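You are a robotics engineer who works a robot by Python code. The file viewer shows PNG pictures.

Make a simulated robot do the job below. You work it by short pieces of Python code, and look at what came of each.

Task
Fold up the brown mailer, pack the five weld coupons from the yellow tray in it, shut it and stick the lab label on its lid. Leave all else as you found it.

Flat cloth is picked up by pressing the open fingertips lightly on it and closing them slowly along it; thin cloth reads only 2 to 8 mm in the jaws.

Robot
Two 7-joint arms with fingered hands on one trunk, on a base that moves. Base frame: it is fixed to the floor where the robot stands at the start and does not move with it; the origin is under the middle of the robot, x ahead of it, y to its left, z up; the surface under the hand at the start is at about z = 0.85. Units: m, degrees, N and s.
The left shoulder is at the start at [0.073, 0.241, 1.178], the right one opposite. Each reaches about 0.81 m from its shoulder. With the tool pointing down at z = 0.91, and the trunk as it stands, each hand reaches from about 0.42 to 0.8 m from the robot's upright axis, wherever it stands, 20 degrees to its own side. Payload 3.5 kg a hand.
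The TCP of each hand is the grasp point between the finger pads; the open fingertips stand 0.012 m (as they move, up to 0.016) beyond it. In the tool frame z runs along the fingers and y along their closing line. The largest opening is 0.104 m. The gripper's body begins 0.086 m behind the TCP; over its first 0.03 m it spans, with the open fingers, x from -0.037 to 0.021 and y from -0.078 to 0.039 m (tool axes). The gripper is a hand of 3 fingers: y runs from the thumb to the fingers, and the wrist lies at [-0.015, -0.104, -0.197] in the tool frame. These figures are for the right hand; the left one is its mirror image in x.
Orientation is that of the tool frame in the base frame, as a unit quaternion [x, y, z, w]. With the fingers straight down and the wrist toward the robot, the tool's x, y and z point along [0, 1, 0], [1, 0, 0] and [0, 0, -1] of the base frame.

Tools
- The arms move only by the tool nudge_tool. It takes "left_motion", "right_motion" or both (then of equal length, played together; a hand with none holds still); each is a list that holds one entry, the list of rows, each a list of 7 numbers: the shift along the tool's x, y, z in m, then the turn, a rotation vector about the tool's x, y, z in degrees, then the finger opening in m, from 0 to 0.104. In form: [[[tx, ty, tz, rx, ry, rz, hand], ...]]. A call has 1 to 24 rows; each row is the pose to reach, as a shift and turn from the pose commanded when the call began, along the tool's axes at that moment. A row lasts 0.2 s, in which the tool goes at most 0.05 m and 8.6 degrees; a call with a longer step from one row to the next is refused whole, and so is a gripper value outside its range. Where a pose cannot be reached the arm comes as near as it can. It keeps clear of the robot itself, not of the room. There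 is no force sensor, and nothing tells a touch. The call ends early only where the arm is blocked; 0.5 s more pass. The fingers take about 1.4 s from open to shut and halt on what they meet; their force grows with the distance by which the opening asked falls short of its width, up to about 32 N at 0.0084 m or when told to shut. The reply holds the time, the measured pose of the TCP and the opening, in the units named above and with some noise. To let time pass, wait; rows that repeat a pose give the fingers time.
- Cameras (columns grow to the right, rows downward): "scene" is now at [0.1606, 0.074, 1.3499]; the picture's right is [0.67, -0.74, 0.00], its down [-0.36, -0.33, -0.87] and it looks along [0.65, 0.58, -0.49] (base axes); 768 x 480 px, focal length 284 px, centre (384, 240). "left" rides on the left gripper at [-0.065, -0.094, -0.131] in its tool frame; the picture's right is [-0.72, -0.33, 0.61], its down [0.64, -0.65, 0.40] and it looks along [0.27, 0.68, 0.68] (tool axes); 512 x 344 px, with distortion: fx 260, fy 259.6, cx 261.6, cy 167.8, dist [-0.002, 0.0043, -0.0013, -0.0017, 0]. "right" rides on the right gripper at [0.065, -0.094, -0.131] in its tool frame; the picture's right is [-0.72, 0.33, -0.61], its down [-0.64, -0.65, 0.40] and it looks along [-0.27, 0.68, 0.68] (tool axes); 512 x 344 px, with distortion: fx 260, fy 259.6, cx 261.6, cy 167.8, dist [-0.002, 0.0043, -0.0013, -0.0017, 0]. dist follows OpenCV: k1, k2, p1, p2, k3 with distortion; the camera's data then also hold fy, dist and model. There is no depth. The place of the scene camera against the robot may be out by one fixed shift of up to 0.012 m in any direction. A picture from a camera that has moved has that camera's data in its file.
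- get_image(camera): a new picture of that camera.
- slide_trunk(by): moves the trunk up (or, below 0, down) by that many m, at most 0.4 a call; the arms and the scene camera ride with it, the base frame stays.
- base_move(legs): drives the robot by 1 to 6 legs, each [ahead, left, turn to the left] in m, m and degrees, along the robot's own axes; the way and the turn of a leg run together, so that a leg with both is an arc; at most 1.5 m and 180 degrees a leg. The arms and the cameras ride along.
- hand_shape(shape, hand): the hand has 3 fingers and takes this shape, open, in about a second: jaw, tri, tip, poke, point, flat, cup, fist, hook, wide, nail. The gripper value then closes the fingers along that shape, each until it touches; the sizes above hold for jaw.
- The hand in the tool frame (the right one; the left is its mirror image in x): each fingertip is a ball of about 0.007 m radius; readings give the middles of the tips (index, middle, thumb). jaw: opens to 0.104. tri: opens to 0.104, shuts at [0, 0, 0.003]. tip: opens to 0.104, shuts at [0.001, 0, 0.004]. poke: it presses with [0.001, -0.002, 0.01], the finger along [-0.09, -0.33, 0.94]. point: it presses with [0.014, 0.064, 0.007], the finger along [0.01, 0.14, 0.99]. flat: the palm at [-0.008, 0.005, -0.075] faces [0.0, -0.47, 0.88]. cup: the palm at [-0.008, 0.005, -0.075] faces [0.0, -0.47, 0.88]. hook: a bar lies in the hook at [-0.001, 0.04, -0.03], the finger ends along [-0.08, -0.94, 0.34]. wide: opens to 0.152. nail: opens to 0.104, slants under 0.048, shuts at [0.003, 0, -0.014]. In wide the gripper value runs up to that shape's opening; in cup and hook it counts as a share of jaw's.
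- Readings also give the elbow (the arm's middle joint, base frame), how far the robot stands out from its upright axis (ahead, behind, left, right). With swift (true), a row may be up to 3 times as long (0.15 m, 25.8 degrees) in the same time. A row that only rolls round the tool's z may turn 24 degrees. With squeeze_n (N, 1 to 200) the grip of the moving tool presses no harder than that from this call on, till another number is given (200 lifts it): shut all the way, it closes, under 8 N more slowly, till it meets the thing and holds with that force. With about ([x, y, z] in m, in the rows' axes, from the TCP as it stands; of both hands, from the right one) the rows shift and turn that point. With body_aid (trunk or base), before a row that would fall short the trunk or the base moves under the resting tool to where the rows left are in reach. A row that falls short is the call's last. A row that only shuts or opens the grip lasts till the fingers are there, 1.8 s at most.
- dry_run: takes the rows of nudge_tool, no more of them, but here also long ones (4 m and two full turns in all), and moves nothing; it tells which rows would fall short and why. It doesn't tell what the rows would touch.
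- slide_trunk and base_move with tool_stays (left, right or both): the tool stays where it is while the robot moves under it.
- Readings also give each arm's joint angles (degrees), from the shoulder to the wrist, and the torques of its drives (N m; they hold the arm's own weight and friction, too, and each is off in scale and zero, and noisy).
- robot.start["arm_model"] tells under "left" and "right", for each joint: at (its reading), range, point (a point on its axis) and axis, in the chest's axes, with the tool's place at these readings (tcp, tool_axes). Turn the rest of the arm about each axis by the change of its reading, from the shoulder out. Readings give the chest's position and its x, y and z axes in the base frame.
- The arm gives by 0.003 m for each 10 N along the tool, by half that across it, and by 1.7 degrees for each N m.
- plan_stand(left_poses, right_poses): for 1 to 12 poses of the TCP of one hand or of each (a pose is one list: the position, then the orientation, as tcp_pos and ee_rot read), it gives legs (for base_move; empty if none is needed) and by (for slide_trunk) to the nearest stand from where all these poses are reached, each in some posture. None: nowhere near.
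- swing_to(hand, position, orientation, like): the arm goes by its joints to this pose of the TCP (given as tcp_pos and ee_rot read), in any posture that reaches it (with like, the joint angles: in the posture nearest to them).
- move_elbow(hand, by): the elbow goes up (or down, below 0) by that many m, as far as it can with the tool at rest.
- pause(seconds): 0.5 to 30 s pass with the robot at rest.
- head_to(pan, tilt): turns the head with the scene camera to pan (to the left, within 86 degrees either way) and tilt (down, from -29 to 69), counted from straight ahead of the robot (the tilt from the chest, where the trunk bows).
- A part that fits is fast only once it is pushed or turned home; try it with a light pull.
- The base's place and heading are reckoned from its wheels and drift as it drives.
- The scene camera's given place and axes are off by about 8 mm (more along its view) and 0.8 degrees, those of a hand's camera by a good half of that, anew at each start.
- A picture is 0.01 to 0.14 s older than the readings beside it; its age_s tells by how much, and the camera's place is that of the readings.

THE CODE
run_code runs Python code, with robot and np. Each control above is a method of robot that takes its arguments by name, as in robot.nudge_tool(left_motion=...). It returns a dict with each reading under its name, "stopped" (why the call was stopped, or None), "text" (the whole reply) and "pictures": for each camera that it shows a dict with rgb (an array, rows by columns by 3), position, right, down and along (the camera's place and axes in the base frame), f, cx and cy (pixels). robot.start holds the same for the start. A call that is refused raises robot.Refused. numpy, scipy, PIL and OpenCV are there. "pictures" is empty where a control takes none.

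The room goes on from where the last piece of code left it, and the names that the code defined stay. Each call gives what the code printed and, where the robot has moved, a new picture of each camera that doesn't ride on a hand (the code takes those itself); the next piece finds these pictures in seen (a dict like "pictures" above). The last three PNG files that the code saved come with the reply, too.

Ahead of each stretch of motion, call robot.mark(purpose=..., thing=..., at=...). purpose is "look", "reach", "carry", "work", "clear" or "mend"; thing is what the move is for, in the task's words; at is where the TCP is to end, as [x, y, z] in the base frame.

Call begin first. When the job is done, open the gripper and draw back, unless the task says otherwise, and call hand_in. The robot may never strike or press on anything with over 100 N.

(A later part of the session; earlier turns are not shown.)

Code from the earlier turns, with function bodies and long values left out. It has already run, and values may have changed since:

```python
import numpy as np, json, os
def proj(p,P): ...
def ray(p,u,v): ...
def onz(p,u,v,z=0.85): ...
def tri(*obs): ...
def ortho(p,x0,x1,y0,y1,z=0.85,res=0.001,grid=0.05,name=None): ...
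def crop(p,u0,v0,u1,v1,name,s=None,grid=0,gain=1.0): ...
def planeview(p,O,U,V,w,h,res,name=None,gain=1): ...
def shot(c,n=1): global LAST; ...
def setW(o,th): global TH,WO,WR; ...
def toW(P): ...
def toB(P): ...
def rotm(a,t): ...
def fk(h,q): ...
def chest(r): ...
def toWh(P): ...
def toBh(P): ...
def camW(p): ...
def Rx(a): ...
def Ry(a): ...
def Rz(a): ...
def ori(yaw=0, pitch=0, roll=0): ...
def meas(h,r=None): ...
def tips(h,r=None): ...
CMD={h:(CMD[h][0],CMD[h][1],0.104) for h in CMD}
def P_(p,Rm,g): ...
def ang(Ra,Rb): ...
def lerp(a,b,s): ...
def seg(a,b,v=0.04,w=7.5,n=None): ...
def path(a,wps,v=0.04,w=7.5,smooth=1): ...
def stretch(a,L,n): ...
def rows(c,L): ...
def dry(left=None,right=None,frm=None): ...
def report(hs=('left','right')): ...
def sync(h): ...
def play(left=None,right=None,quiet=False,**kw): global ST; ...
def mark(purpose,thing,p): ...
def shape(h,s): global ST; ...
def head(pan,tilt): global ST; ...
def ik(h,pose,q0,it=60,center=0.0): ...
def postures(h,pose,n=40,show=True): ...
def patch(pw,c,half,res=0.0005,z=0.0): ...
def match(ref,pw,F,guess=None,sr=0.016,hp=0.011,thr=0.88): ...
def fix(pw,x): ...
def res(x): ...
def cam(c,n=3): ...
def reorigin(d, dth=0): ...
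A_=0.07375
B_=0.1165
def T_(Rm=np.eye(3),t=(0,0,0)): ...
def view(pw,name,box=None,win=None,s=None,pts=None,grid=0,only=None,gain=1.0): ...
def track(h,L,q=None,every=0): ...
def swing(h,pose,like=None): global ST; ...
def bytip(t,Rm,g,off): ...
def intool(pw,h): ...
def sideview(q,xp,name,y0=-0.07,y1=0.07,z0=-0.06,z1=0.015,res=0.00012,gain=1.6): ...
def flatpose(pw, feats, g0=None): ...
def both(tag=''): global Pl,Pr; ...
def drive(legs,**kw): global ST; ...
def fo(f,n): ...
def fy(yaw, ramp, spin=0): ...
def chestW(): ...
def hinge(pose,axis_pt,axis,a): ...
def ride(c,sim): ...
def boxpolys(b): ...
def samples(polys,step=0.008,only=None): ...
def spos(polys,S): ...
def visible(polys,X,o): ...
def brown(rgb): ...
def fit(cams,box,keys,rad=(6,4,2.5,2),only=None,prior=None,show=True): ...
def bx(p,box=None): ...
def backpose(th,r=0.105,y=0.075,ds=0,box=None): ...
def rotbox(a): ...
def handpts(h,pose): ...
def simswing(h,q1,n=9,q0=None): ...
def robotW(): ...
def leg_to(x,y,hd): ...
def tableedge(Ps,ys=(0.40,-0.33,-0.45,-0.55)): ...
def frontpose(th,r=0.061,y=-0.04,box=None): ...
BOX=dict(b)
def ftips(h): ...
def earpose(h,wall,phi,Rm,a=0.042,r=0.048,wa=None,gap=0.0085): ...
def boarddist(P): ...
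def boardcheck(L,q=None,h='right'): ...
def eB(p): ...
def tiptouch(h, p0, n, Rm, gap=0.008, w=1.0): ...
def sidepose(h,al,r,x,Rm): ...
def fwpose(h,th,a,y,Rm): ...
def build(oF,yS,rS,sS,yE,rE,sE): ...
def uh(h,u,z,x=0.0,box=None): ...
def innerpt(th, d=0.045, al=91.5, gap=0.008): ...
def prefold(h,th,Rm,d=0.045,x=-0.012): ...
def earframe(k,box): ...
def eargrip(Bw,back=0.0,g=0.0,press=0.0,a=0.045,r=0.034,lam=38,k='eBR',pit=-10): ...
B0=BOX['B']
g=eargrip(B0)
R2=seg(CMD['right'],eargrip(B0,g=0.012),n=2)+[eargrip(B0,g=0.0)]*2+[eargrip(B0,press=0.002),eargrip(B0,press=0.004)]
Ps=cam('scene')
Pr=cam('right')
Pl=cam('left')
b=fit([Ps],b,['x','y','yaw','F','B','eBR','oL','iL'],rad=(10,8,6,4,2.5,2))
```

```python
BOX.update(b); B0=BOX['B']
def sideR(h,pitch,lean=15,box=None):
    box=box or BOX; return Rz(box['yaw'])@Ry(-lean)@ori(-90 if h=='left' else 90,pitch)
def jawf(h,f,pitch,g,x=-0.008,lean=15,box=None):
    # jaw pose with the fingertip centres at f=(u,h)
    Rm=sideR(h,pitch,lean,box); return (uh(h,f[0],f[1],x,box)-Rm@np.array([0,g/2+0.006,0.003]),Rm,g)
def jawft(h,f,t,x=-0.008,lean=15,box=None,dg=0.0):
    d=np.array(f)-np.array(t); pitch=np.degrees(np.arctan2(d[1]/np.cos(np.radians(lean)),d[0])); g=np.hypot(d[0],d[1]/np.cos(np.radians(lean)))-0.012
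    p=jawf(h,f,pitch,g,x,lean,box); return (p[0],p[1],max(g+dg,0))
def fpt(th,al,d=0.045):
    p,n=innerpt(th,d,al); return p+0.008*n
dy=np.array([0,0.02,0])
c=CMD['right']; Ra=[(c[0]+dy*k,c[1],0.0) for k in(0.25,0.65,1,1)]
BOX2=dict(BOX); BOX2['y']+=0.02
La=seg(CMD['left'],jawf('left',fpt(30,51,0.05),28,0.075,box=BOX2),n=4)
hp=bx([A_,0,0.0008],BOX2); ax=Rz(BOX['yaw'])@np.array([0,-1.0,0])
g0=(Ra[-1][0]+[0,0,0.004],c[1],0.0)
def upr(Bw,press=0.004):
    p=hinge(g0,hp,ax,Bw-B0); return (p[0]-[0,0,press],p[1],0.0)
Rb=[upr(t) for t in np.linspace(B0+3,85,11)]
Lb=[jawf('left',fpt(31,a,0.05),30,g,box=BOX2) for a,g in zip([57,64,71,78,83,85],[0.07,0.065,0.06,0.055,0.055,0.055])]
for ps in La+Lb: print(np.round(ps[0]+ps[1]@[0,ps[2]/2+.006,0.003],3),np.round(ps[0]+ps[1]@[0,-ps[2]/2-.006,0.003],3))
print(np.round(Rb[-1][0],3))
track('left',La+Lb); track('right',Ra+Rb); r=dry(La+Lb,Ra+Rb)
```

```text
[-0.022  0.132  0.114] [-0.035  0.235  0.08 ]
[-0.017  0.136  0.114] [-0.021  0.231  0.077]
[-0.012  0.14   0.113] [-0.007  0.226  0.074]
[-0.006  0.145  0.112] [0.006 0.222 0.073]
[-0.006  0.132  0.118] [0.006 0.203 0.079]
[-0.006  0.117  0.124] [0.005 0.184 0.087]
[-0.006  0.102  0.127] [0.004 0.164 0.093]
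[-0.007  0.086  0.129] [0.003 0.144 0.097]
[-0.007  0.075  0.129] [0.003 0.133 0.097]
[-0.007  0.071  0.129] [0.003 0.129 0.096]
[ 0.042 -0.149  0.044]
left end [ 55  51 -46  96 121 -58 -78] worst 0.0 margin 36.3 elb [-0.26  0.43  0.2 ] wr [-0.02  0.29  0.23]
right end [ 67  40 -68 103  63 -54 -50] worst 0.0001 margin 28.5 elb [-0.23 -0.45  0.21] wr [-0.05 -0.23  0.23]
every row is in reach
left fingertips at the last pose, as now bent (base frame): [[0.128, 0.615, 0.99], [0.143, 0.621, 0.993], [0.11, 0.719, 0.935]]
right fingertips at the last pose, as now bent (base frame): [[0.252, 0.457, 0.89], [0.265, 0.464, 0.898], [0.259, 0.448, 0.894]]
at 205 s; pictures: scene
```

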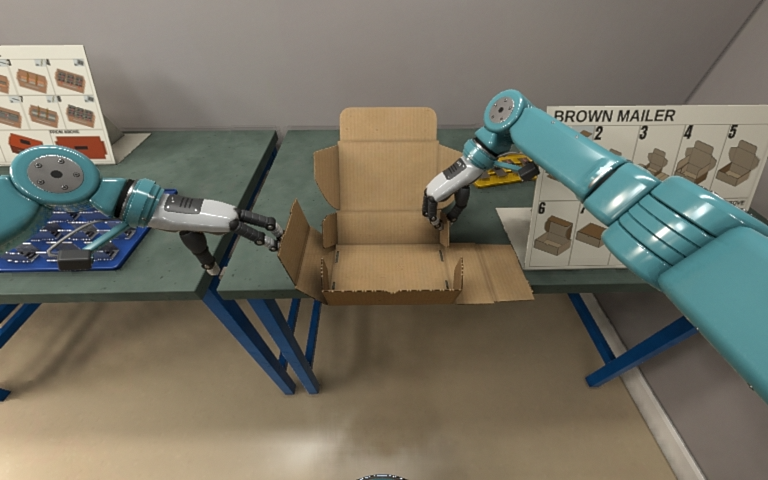

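```python
mark("work","back wall and left side wall of the brown mailer",Rb[-1][0])
play(left=La+Lb,right=Ra+Rb[:6])
Ps=cam('scene'); Pr=cam('right'); b=dict(BOX2); b.update(B=67,oL=85,sL=15,iL=16,eBL=86,eFL=87); b=fit([Ps],b,['x','y','yaw','F','B','eBR'],rad=(10,8,6,4,2.5,2))
view(Ps,'a.png',b,win=(240,60,540,320),pts=list(tips('right'))+list(tips('left')))
view(Pr,'b.png',b,pts=list(tips('right')))
```

```text
left tcp [-0.0024  0.1008  0.1141] err mm [ 0.4 -0.5 -1.1] rot [ 0.   0.2 -0.1] g 0.0519 q [55.1, 50.4, -45.9, 96.3, 120.6, -58.0, -78.1]
   tips tool [[-0.0057, 0.0347, 0.0043], [0.0115, 0.0349, 0.0043], [0.0, -0.0341, 0.0031]] 
   tips W [[-0.0118, 0.0687, 0.1258], [0.0048, 0.0683, 0.1303], [0.0031, 0.1287, 0.095]] tq [10.37, 4.92, 5.61, 2.58, 0.6, 0.43, 0.09] elb [-0.26  0.43  0.2 ]
right tcp [ 0.0582 -0.1494  0.0534] err mm [0.9 0.  2.4] rot [-0.2 -0.4 -0.3] g 0.0047 q [76.3, 31.7, -68.1, 83.5, 84.2, -66.0, -58.1]
   tips tool [[0.006, 0.0068, 0.0022], [-0.008, 0.003, 0.0017], [0.0022, -0.0057, 0.0009]] 
   tips W [[0.0527, -0.1435, 0.0487], [0.0661, -0.1457, 0.0538], [0.0568, -0.1553, 0.0526]] tq [8.12, 0.13, 4.09, 2.08, 0.5, 0.22, 0.0] elb [-0.2  -0.41  0.23]
{'x': -0.0125, 'y': -0.0592, 'yaw': 6.2, 'F': 76.1, 'B': 72.6, 'eBR': 104.3} n [567] med 0.46
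at 208 s; pictures: scene, a.png, b.png
```

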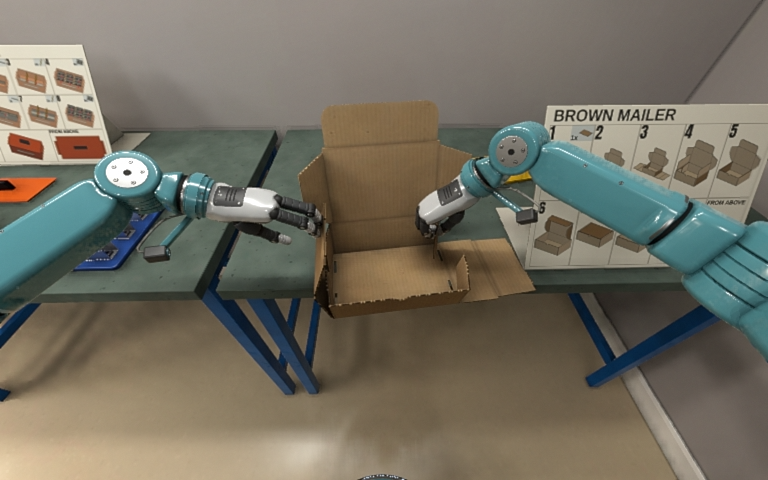

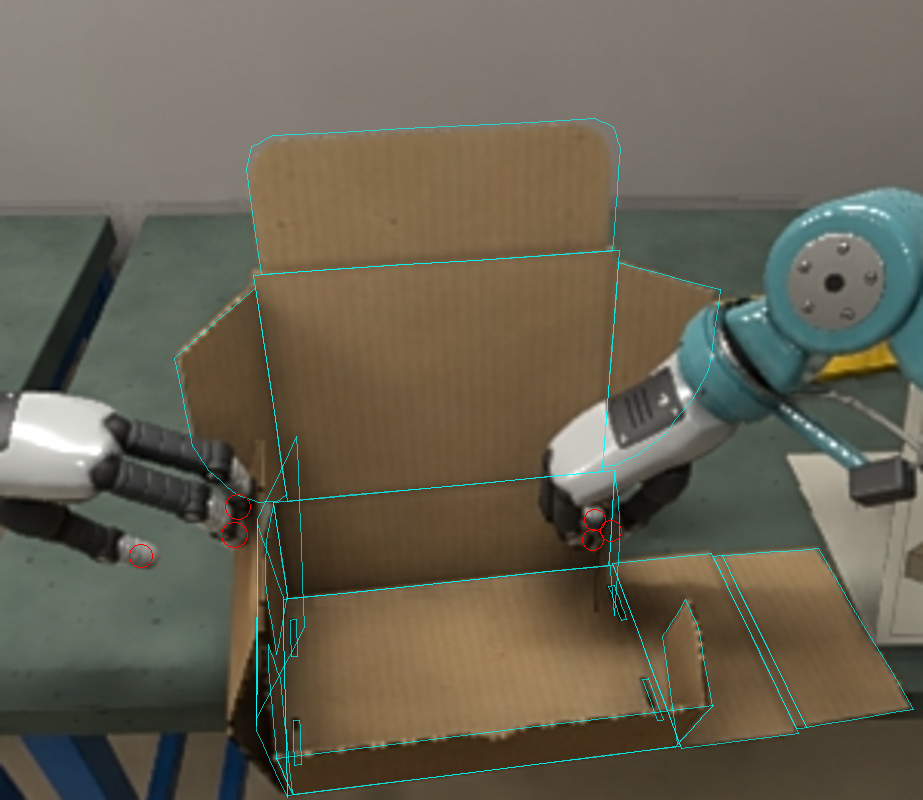

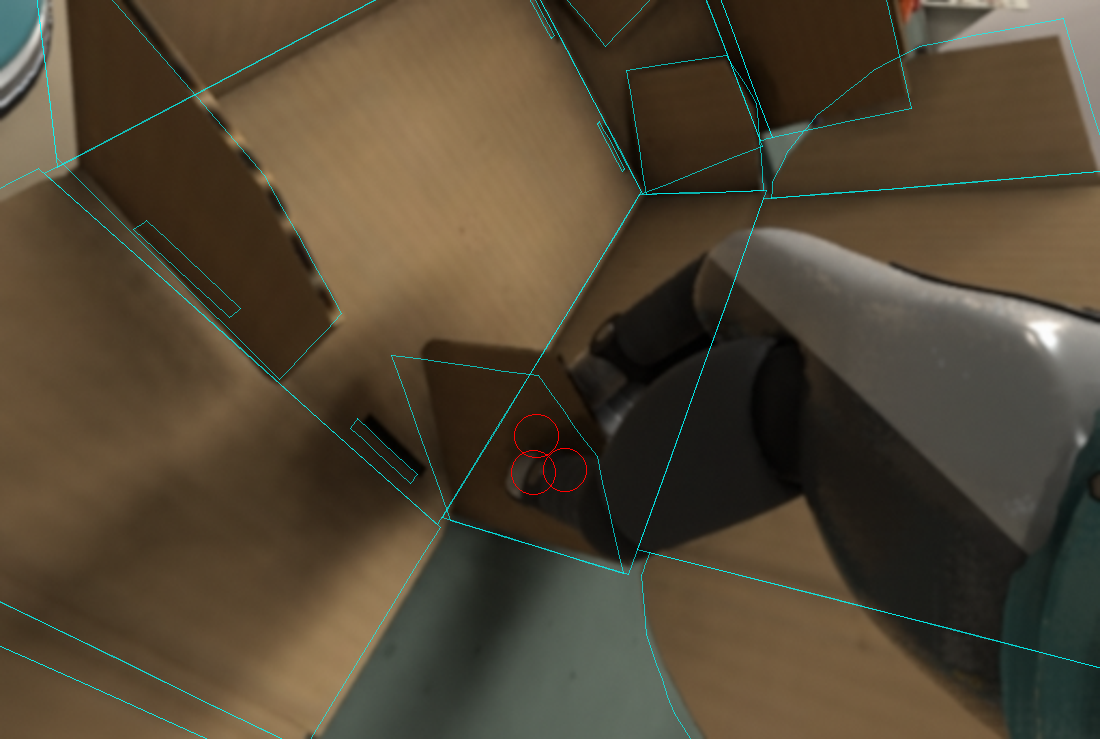

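```python
b.update(oL=77,sL=15,iL=16,eBR=116); b=fit([Ps],b,['x','y','yaw','B','oL','eBR'],rad=(4,2.5,2)); BOX.update(b); B0=BOX['B']
hp=bx([A_,0,0.0008]); ax=Rz(BOX['yaw'])@np.array([0,-1.0,0])
c=CMD['right']; g0=(c[0]+[0,0,0.004],c[1],0.0)
Rb=[upr(t,p) for t,p in zip(np.linspace(B0,84.5,7),[0.0055,0.006,0.006,0.006,0.006,0.006,0.006])]
Lb=seg(CMD['left'],jawf('left',fpt(31,86,0.052),30,0.055,x=0.03,lean=22),n=5)
print(np.round(CMD['left'][0],3),np.round(Lb[-1][0],3)); track('left',Lb); track('right',Rb); r=dry(Lb,Rb)
if 'every row' in r['text']:
    play(left=Lb,right=Rb)
    Ps=cam('scene'); Pr=cam('right'); Pl=cam('left'); b=dict(BOX); b.update(B=85,oL=86); b=fit([Ps],b,['x','y','yaw','F','B','oL'],rad=(10,8,6,4,2.5,2))
    view(Ps,'a.png',b,win=(240,60,540,330),pts=list(tips('right'))+list(tips('left')))
    view(Pr,'b.png',b,pts=list(tips('right'))); view(Pl,'c.png',b,pts=list(tips('left')))
```

```text
{'x': -0.0126, 'y': -0.0589, 'yaw': 6.2, 'B': 72.6, 'oL': 76.8, 'eBR': 115.6} n [618] med 0.49
[-0.003  0.101  0.115] [0.008 0.078 0.117]
left end [ 54  51 -48 105 110 -44 -72] worst 0.0 margin 39.4 elb [-0.26  0.43  0.2 ] wr [-0.04  0.26  0.23]
right end [ 71  39 -69  98  73 -55 -54] worst 0.0 margin 46.2 elb [-0.22 -0.44  0.22] wr [-0.03 -0.24  0.23]
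every row is in reach
left fingertips at the last pose, as now bent (base frame): [[0.145, 0.619, 0.978], [0.159, 0.625, 0.985], [0.132, 0.679, 0.949]]
right fingertips at the last pose, as now bent (base frame): [[0.255, 0.458, 0.89], [0.267, 0.46, 0.897], [0.263, 0.448, 0.894]]
left tcp [0.008  0.0802 0.1169] err mm [ 0.   1.7 -0.4] rot [-0.2 -0.2 -0.3] g 0.055 q [54.3, 51.8, -48.9, 104.3, 111.8, -43.9, -73.2]
   tips tool [[-0.0057, 0.0347, 0.0043], [0.0115, 0.0349, 0.0043], [0.0004, -0.0356, 0.0024]] 
   tips W [[0.0009, 0.0471, 0.1275], [0.0167, 0.0486, 0.1341], [0.0128, 0.1104, 0.0985]] tq [10.23, 3.63, 5.32, 2.14, 0.45, 0.47, 0.05] elb [-0.26  0.43  0.2 ]
right tcp [ 0.0477 -0.1508  0.0489] err mm [ 1.2 -0.3  3.9] rot [-0.  -0.3 -0.5] g 0.004 q [70.9, 38.8, -68.3, 98.1, 72.1, -55.5, -52.8]
   tips tool [[0.0044, 0.007, 0.0018], [-0.0113, 0.0017, 0.0019], [0.0016, -0.0049, 0.0007]] 
   tips W [[0.0445, -0.1444, 0.0444], [0.0584, -0.1482, 0.0526], [0.0469, -0.1559, 0.0481]] tq [5.82, 0.62, 2.23, 2.09, 0.45, 0.11, 0.14] elb [-0.22 -0.44  0.22]
{'x': -0.0126, 'y': -0.0591, 'yaw': 6.5, 'F': 76.0, 'B': 82.5, 'oL': 84.4} n [570] med 0.37
at 210 s; pictures: scene, a.png, b.png, c.png
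```

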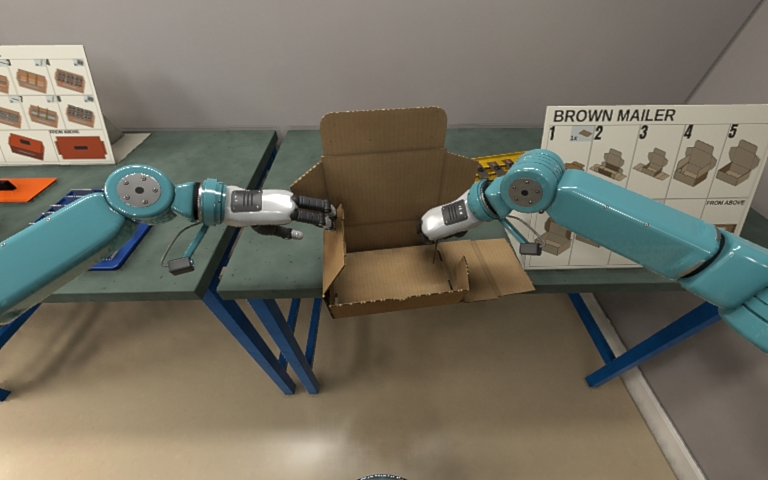

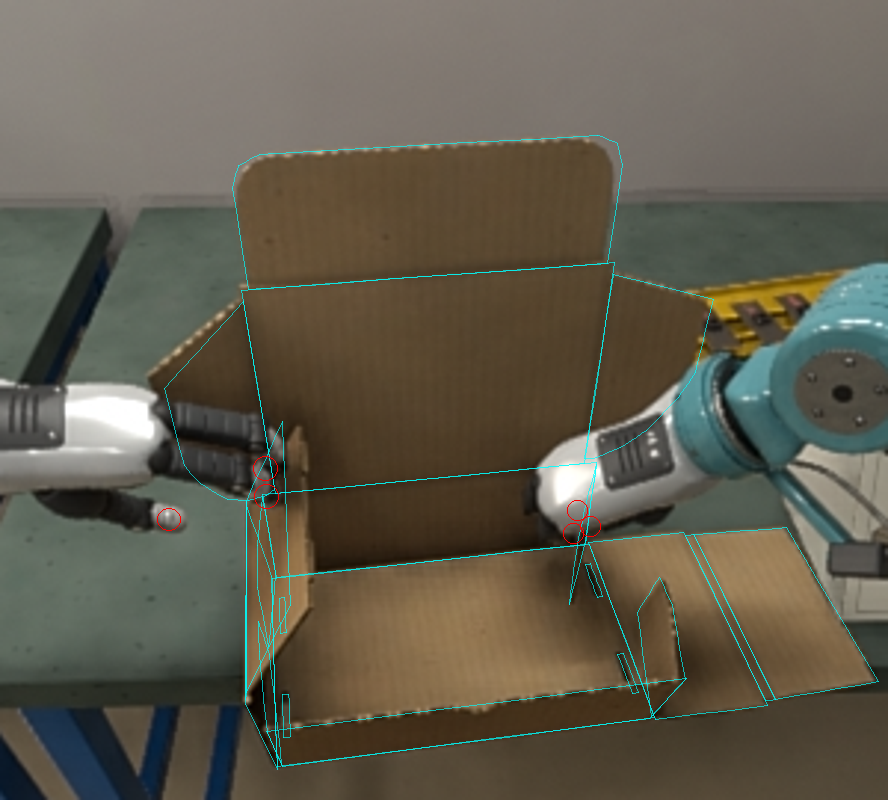

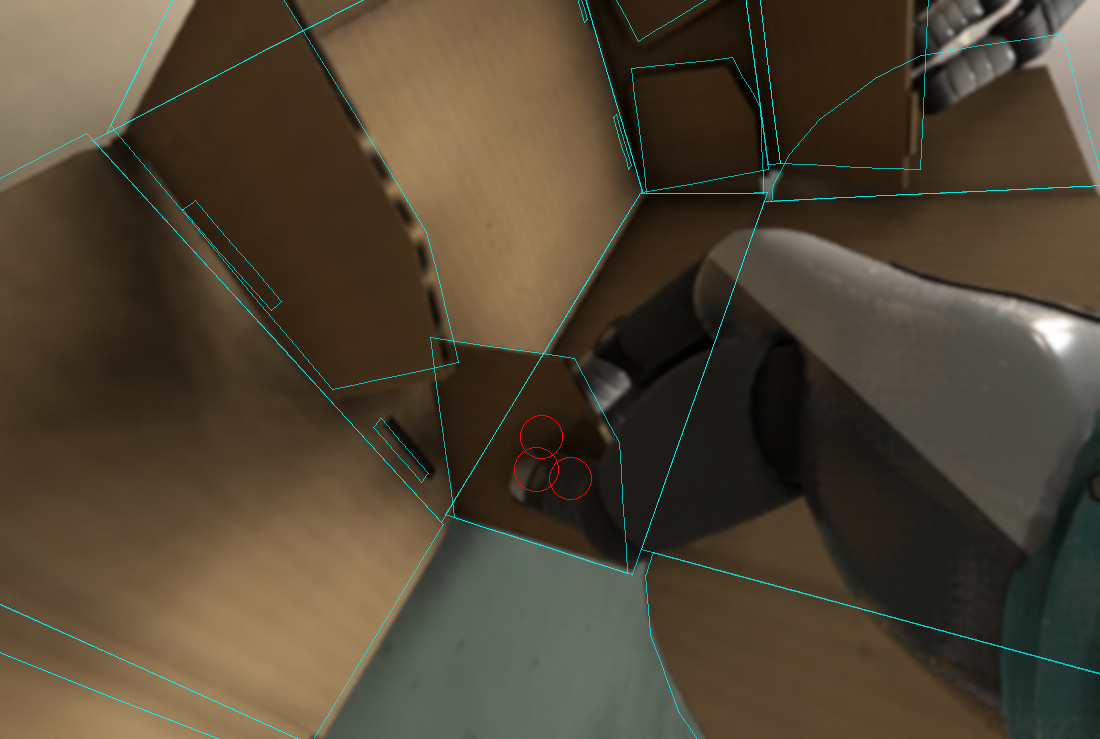

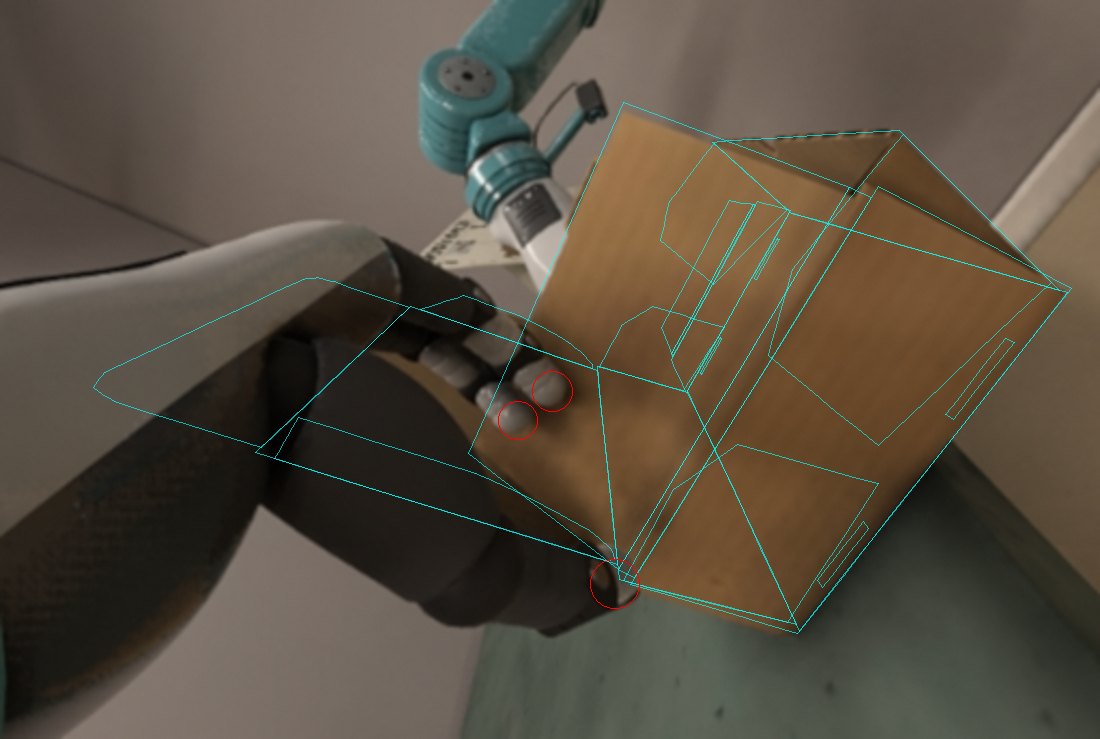

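```python
b.update(lid=0,dL=30,sL=19,iL=19); b=fit([Ps],b,['x','y','yaw','B','dL','iL'],rad=(4,2.5,2)); BOX.update(b)
Lb=[]
for th,al,d,x,p,g in zip([42,52,62,71,79,86,92],[88,90.5,91.5,91.5,91,90.5,90],[0.053,0.052,0.051,0.05,0.05,0.049,0.048],[0.03,0.03,0.03,0.029,0.027,0.025,0.023],[30,30,30,30,30,29,28],[0.055,0.056,0.057,0.058,0.059,0.059,0.059]):
    Lb.append(jawf('left',fpt(th,al,d),p,g,x=x,lean=22))
def tobox(P,box=None):
    box=box or BOX; return (np.array(P)-[box['x'],box['y'],0])@Rz(box['yaw'])
def jt(ps): return [ps[0]+ps[1]@[0,s*(ps[2]/2+.006),0.003] for s in(1,-1)]
for ps in Lb: print([np.round(tobox(t)*[1,-1,1]+[0,B_,0],3).tolist() for t in jt(ps)])
r=dry(Lb,None)
if 'every row' in r['text']:
    mark("work","left inner wall of the brown mailer",Lb[-1][0])
    play(left=Lb); report(['right'])
    Ps=cam('scene'); Pr=cam('right'); Pl=cam('left'); b=dict(BOX); b.update(oL=90,sL=45,iL=45,eFL=95,eBL=92); b=fit([Ps],b,['x','y','yaw','F','B','oL','iL'],rad=(6,4,2.5,2))
    view(Ps,'a.png',b,win=(260,130,500,330),pts=list(tips('left')))
    view(Pr,'b.png',b,pts=list(tips('left'))); view(Pl,'c.png',b,pts=list(tips('left')))
```

```text
{'x': -0.0127, 'y': -0.059, 'yaw': 6.4, 'B': 84.8, 'dL': 37.4, 'iL': 22.9} n [576] med 0.42
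[[0.03, 0.027, 0.126], [0.043, -0.031, 0.095]]
[[0.03, 0.04, 0.118], [0.043, -0.019, 0.087]]
[[0.03, 0.047, 0.11], [0.043, -0.012, 0.078]]
[[0.029, 0.051, 0.102], [0.042, -0.01, 0.07]]
[[0.027, 0.053, 0.096], [0.04, -0.008, 0.063]]
[[0.025, 0.054, 0.09], [0.038, -0.009, 0.058]]
[[0.023, 0.053, 0.085], [0.035, -0.01, 0.054]]
every row is in reach
left fingertips at the last pose, as now bent (base frame): [[0.157, 0.581, 0.931], [0.171, 0.588, 0.938], [0.143, 0.644, 0.904]]
left tcp [0.0057 0.0386 0.0735] err mm [ 1.  -1.3  1.4] rot [-0.3  0.  -0.1] g 0.0587 q [53.3, 46.2, -54.6, 103.7, 101.1, -38.3, -67.9]
   tips tool [[-0.0058, 0.0391, 0.0034], [0.0113, 0.0355, 0.0047], [-0.0006, -0.0384, 0.0034]] 
   tips W [[-0.0014, 0.0015, 0.0857], [0.0152, 0.0059, 0.0895], [0.0095, 0.0714, 0.0536]] tq [8.58, 4.23, 3.85, 2.15, 0.07, -0.15, 0.06] elb [-0.25  0.41  0.18]
right tcp [ 0.0476 -0.1501  0.0492] err mm [1.1 0.5 4.2] rot [ 0.1 -0.2 -0.2] g 0.004 q [70.8, 38.8, -68.3, 98.1, 72.6, -55.5, -53.2]
   tips tool [[0.0044, 0.007, 0.0018], [-0.0121, 0.002, 0.0016], [0.0016, -0.0049, 0.0007]] 
   tips W [[0.0443, -0.1437, 0.0447], [0.0587, -0.147, 0.0535], [0.0468, -0.1552, 0.0483]] tq [7.34, 0.32, 3.49, 1.68, 0.32, 0.33, 0.09] elb [-0.23 -0.44  0.22]
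{'x': -0.0135, 'y': -0.0588, 'yaw': 7.5, 'F': 76.7, 'B': 87.0, 'oL': 88.7, 'iL': 46.4} n [516] med 0.46
at 212 s; pictures: scene, a.png, b.png, c.png
```

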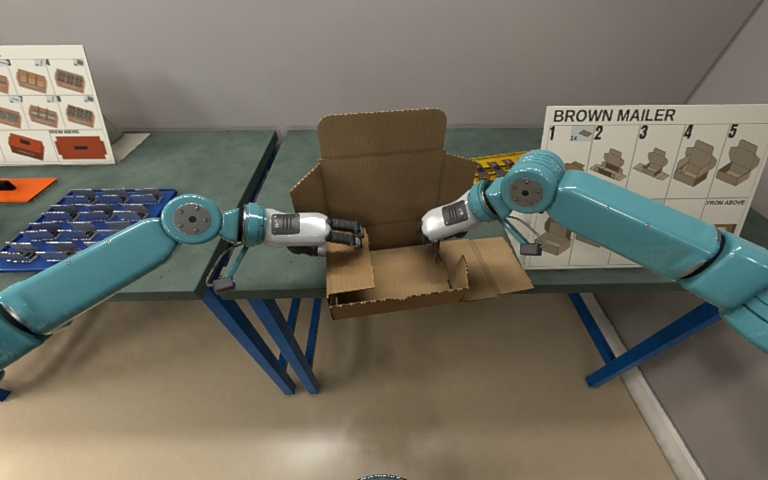

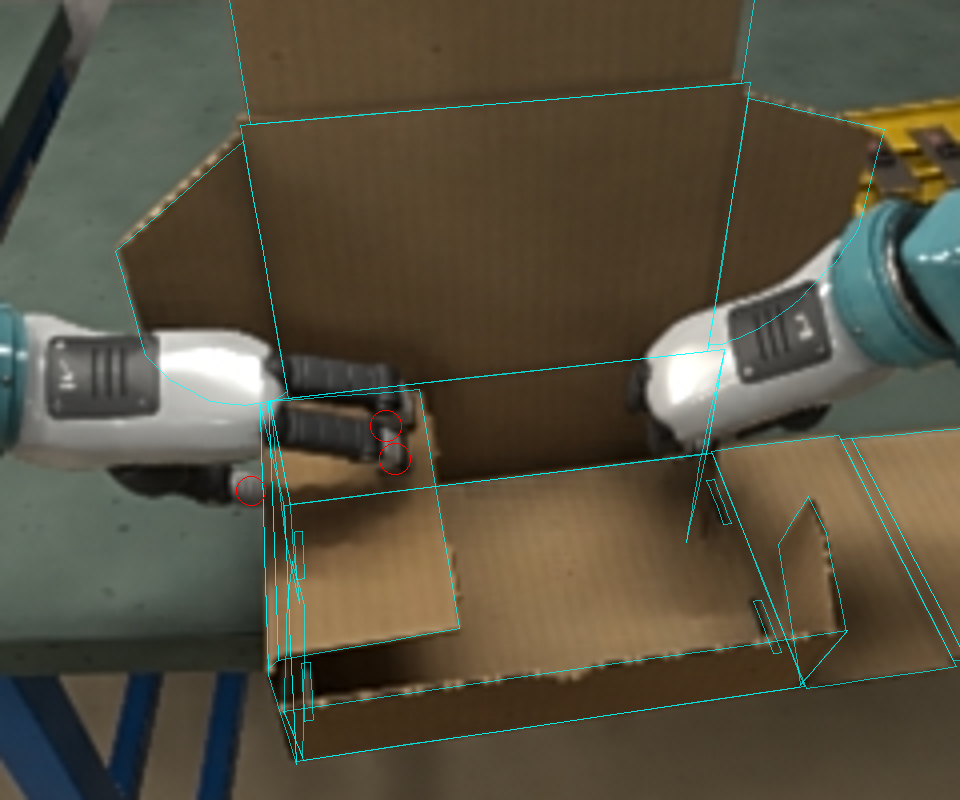

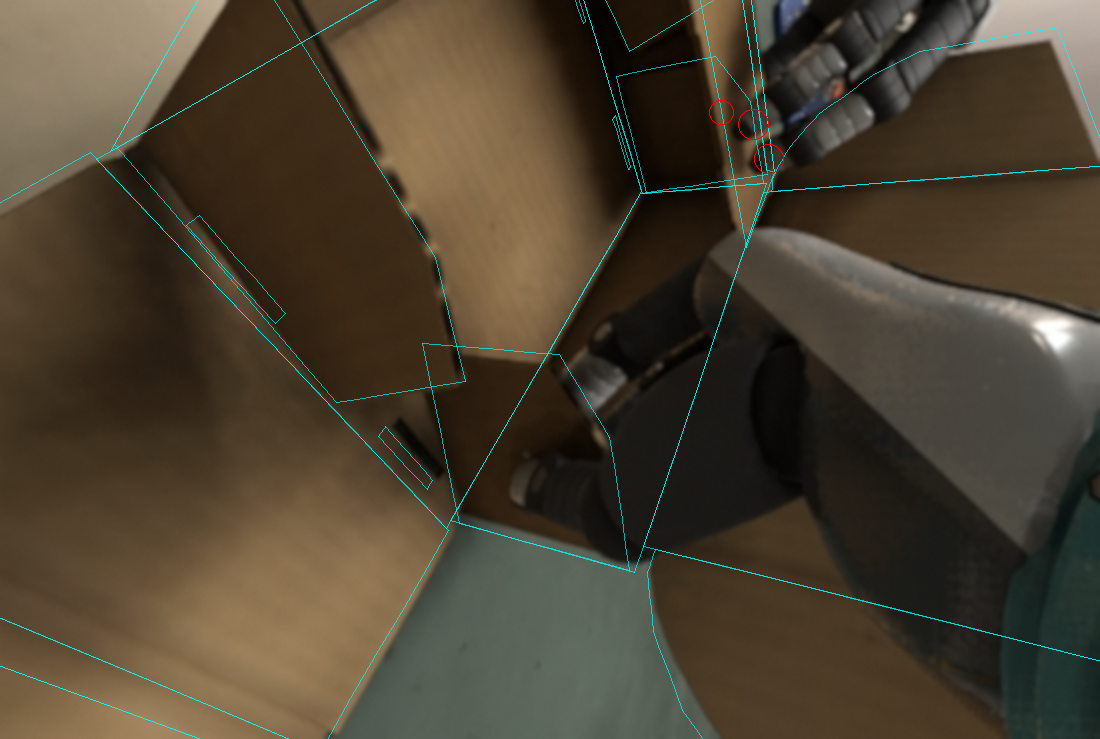

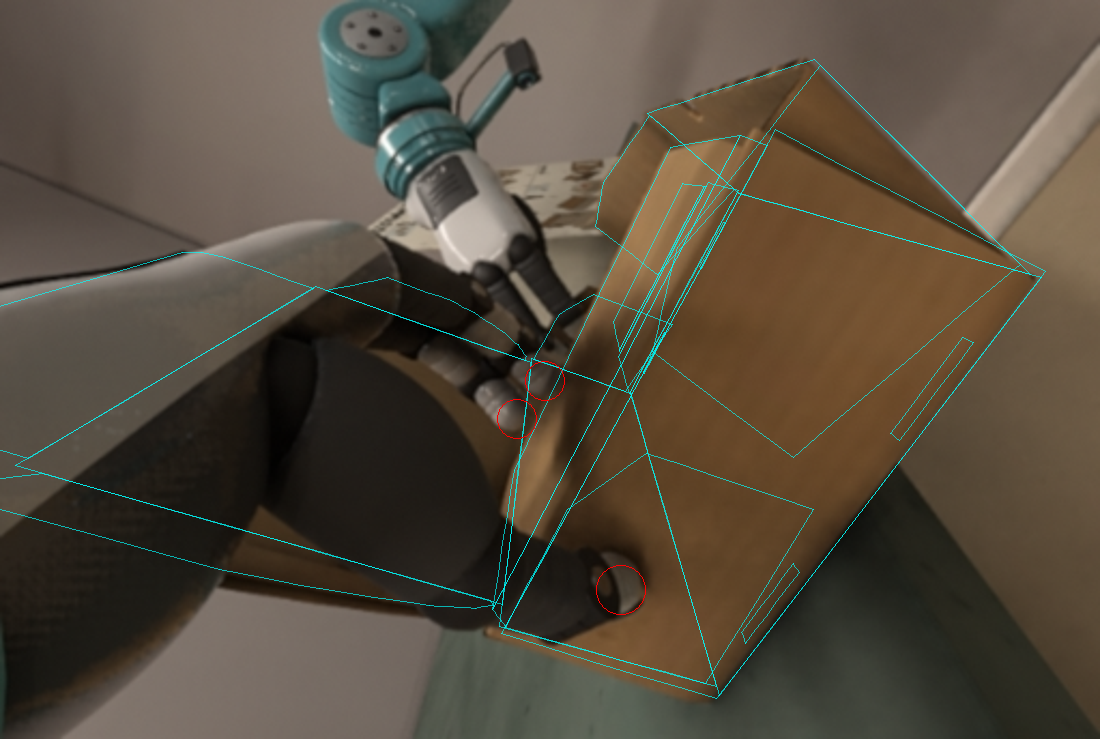

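```python
BOX.update(b)
Lc=[]
for th,d,ht,x,ln in zip([100,108,116,124,132,140],[0.047,0.046,0.045,0.044,0.043,0.042],[0.053,0.052,0.051,0.05,0.049,0.048],[0.021,0.019,0.017,0.015,0.013,0.011],[21,20,19,18,17,16]):
    Lc.append(jawft('left',fpt(th,90,d),(-0.0082,ht),x=x,lean=ln,dg=-0.002))
for ps in Lc: print([np.round(tobox(t)*[1,-1,1]+[0,B_,0],3).tolist() for t in jt(ps)],round(ps[2],4))
r=dry(Lc,None)
if 'every row' in r['text']:
    play(left=Lc); report(['right'])
    Ps=cam('scene'); Pr=cam('right'); Pl=cam('left'); b=dict(BOX); b.update(oL=90,sL=60,iL=80,eFL=90,eBL=90); b=fit([Ps],b,['x','y','yaw','F','B','oL','iL'],rad=(6,4,2.5,2))
    view(Ps,'a.png',b,win=(260,130,500,330),pts=list(tips('left')))
    view(Pr,'b.png',b,pts=list(tips('left'))); view(Pl,'c.png',b,pts=list(tips('left')))
```

```text
[[0.021, 0.052, 0.078], [0.031, -0.007, 0.053]] 0.0526
[[0.019, 0.051, 0.071], [0.026, -0.007, 0.052]] 0.0492
[[0.017, 0.048, 0.065], [0.022, -0.007, 0.051]] 0.0456
[[0.015, 0.046, 0.059], [0.018, -0.007, 0.05]] 0.0418
[[0.013, 0.042, 0.054], [0.015, -0.007, 0.049]] 0.0377
[[0.011, 0.038, 0.049], [0.011, -0.007, 0.048]] 0.0335
every row is in reach
left fingertips at the last pose, as now bent (base frame): [[0.144, 0.573, 0.898], [0.158, 0.583, 0.902], [0.112, 0.643, 0.898]]
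left tcp [-0.0133  0.0399  0.062 ] err mm [ 3.1 -2.8 10.4] rot [-1.9 -1.   0.1] g 0.0497 q [67.9, 42.4, -67.1, 111.5, 68.4, -55.3, -22.8]
   tips tool [[-0.0041, 0.0357, 0.0039], [0.0108, 0.0328, 0.0044], [0.0002, -0.0294, 0.0033]] 
   tips W [[-0.0117, 0.0039, 0.0594], [0.0022, 0.0088, 0.0631], [-0.0158, 0.069, 0.057]] tq [1.54, 3.37, -4.01, 0.74, 0.87, -3.24, -0.01] elb [-0.21  0.39  0.21]
right tcp [ 0.0473 -0.1518  0.0486] err mm [ 0.8 -1.3  3.6] rot [ 0.1 -0.2 -0.2] g 0.0035 q [71.5, 39.0, -69.5, 98.0, 72.9, -54.6, -53.1]
   tips tool [[0.0062, 0.0039, 0.0005], [-0.0132, 0.0045, 0.0021], [-0.0009, -0.0077, 0.0017]] 
   tips W [[0.042, -0.1486, 0.0447], [0.0595, -0.1462, 0.0527], [0.0493, -0.1595, 0.0484]] tq [7.08, 0.75, 3.04, 1.65, 0.35, 0.09, 0.11] elb [-0.22 -0.44  0.22]
{'x': -0.0156, 'y': -0.058, 'yaw': 9.3, 'F': 77.6, 'B': 87.1, 'oL': 88.7, 'iL': 79.9} n [503] med 0.43
at 213 s; pictures: scene, a.png, b.png, c.png
```

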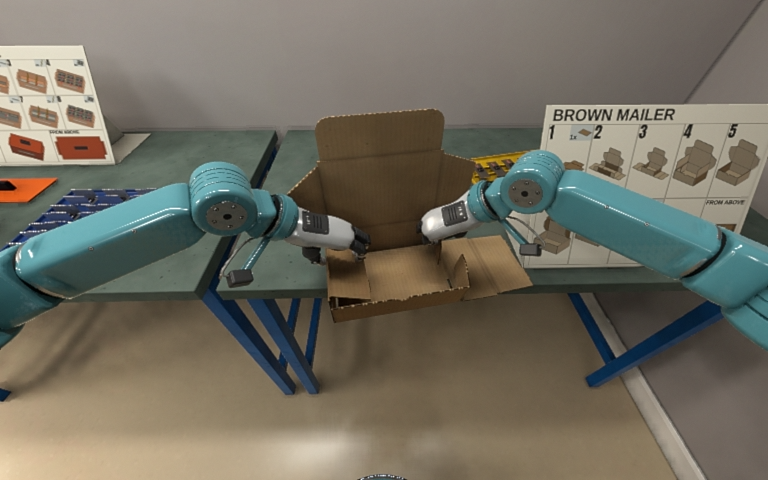

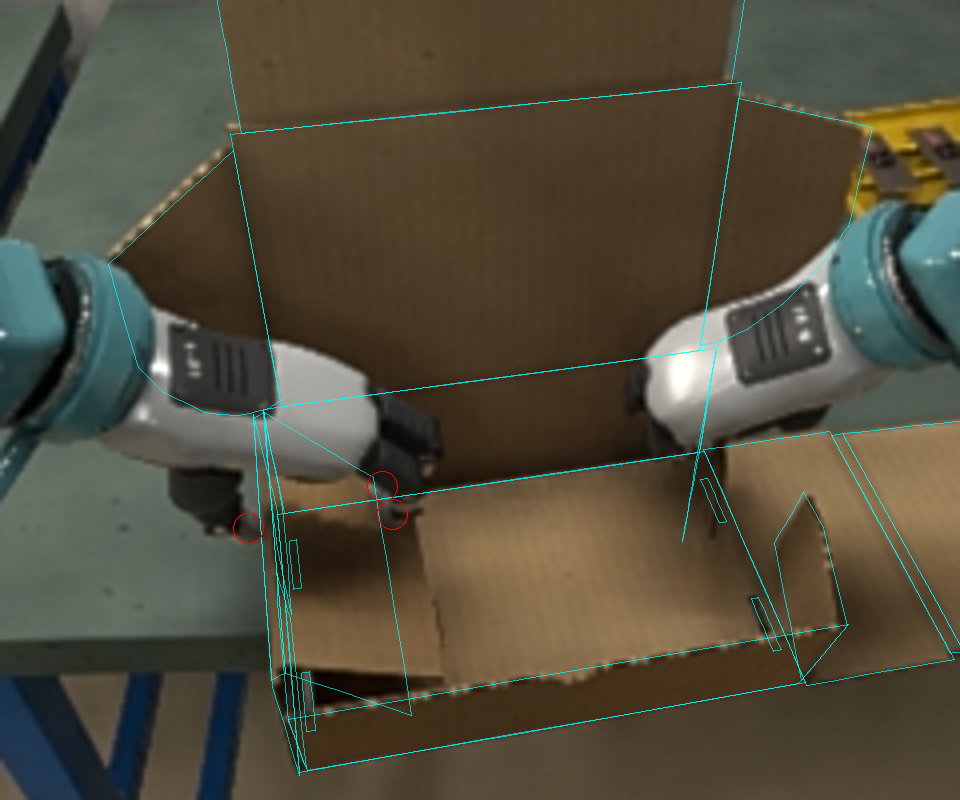

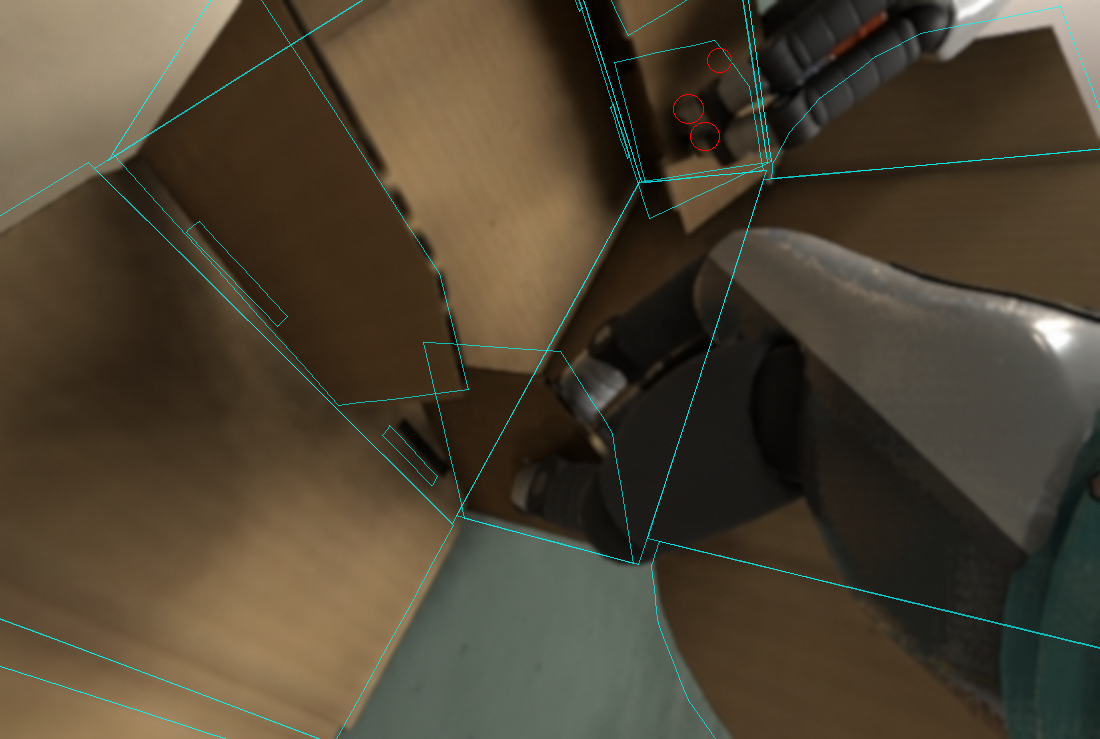

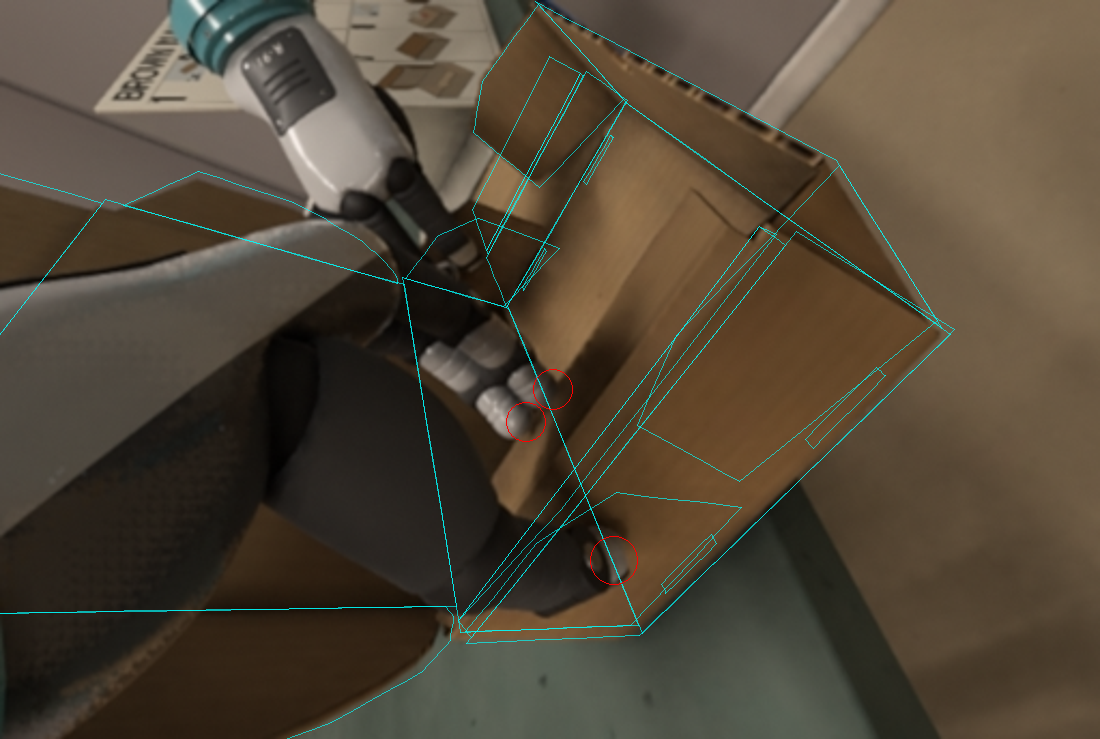

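```python
b.update(sL=45,iL=73); b=fit([Ps],b,['x','y','yaw','F','B','oL','iL'],rad=(4,2.5,2))
Pl=cam('left',6); Pr=cam('right',6); Ps=cam('scene',6)
view(Pl,'a.png',None,win=(290,50,450,190),gain=1.6)
view(Pr,'b.png',None,win=(230,0,400,130),gain=3.0)
view(Ps,'c.png',None,win=(310,230,400,325),gain=1.8)
```

```text
{'x': -0.0155, 'y': -0.0581, 'yaw': 9.2, 'F': 77.7, 'B': 87.2, 'oL': 89.0, 'iL': 72.3} n [506] med 0.42
at 213 s; pictures: a.png, b.png, c.png
```

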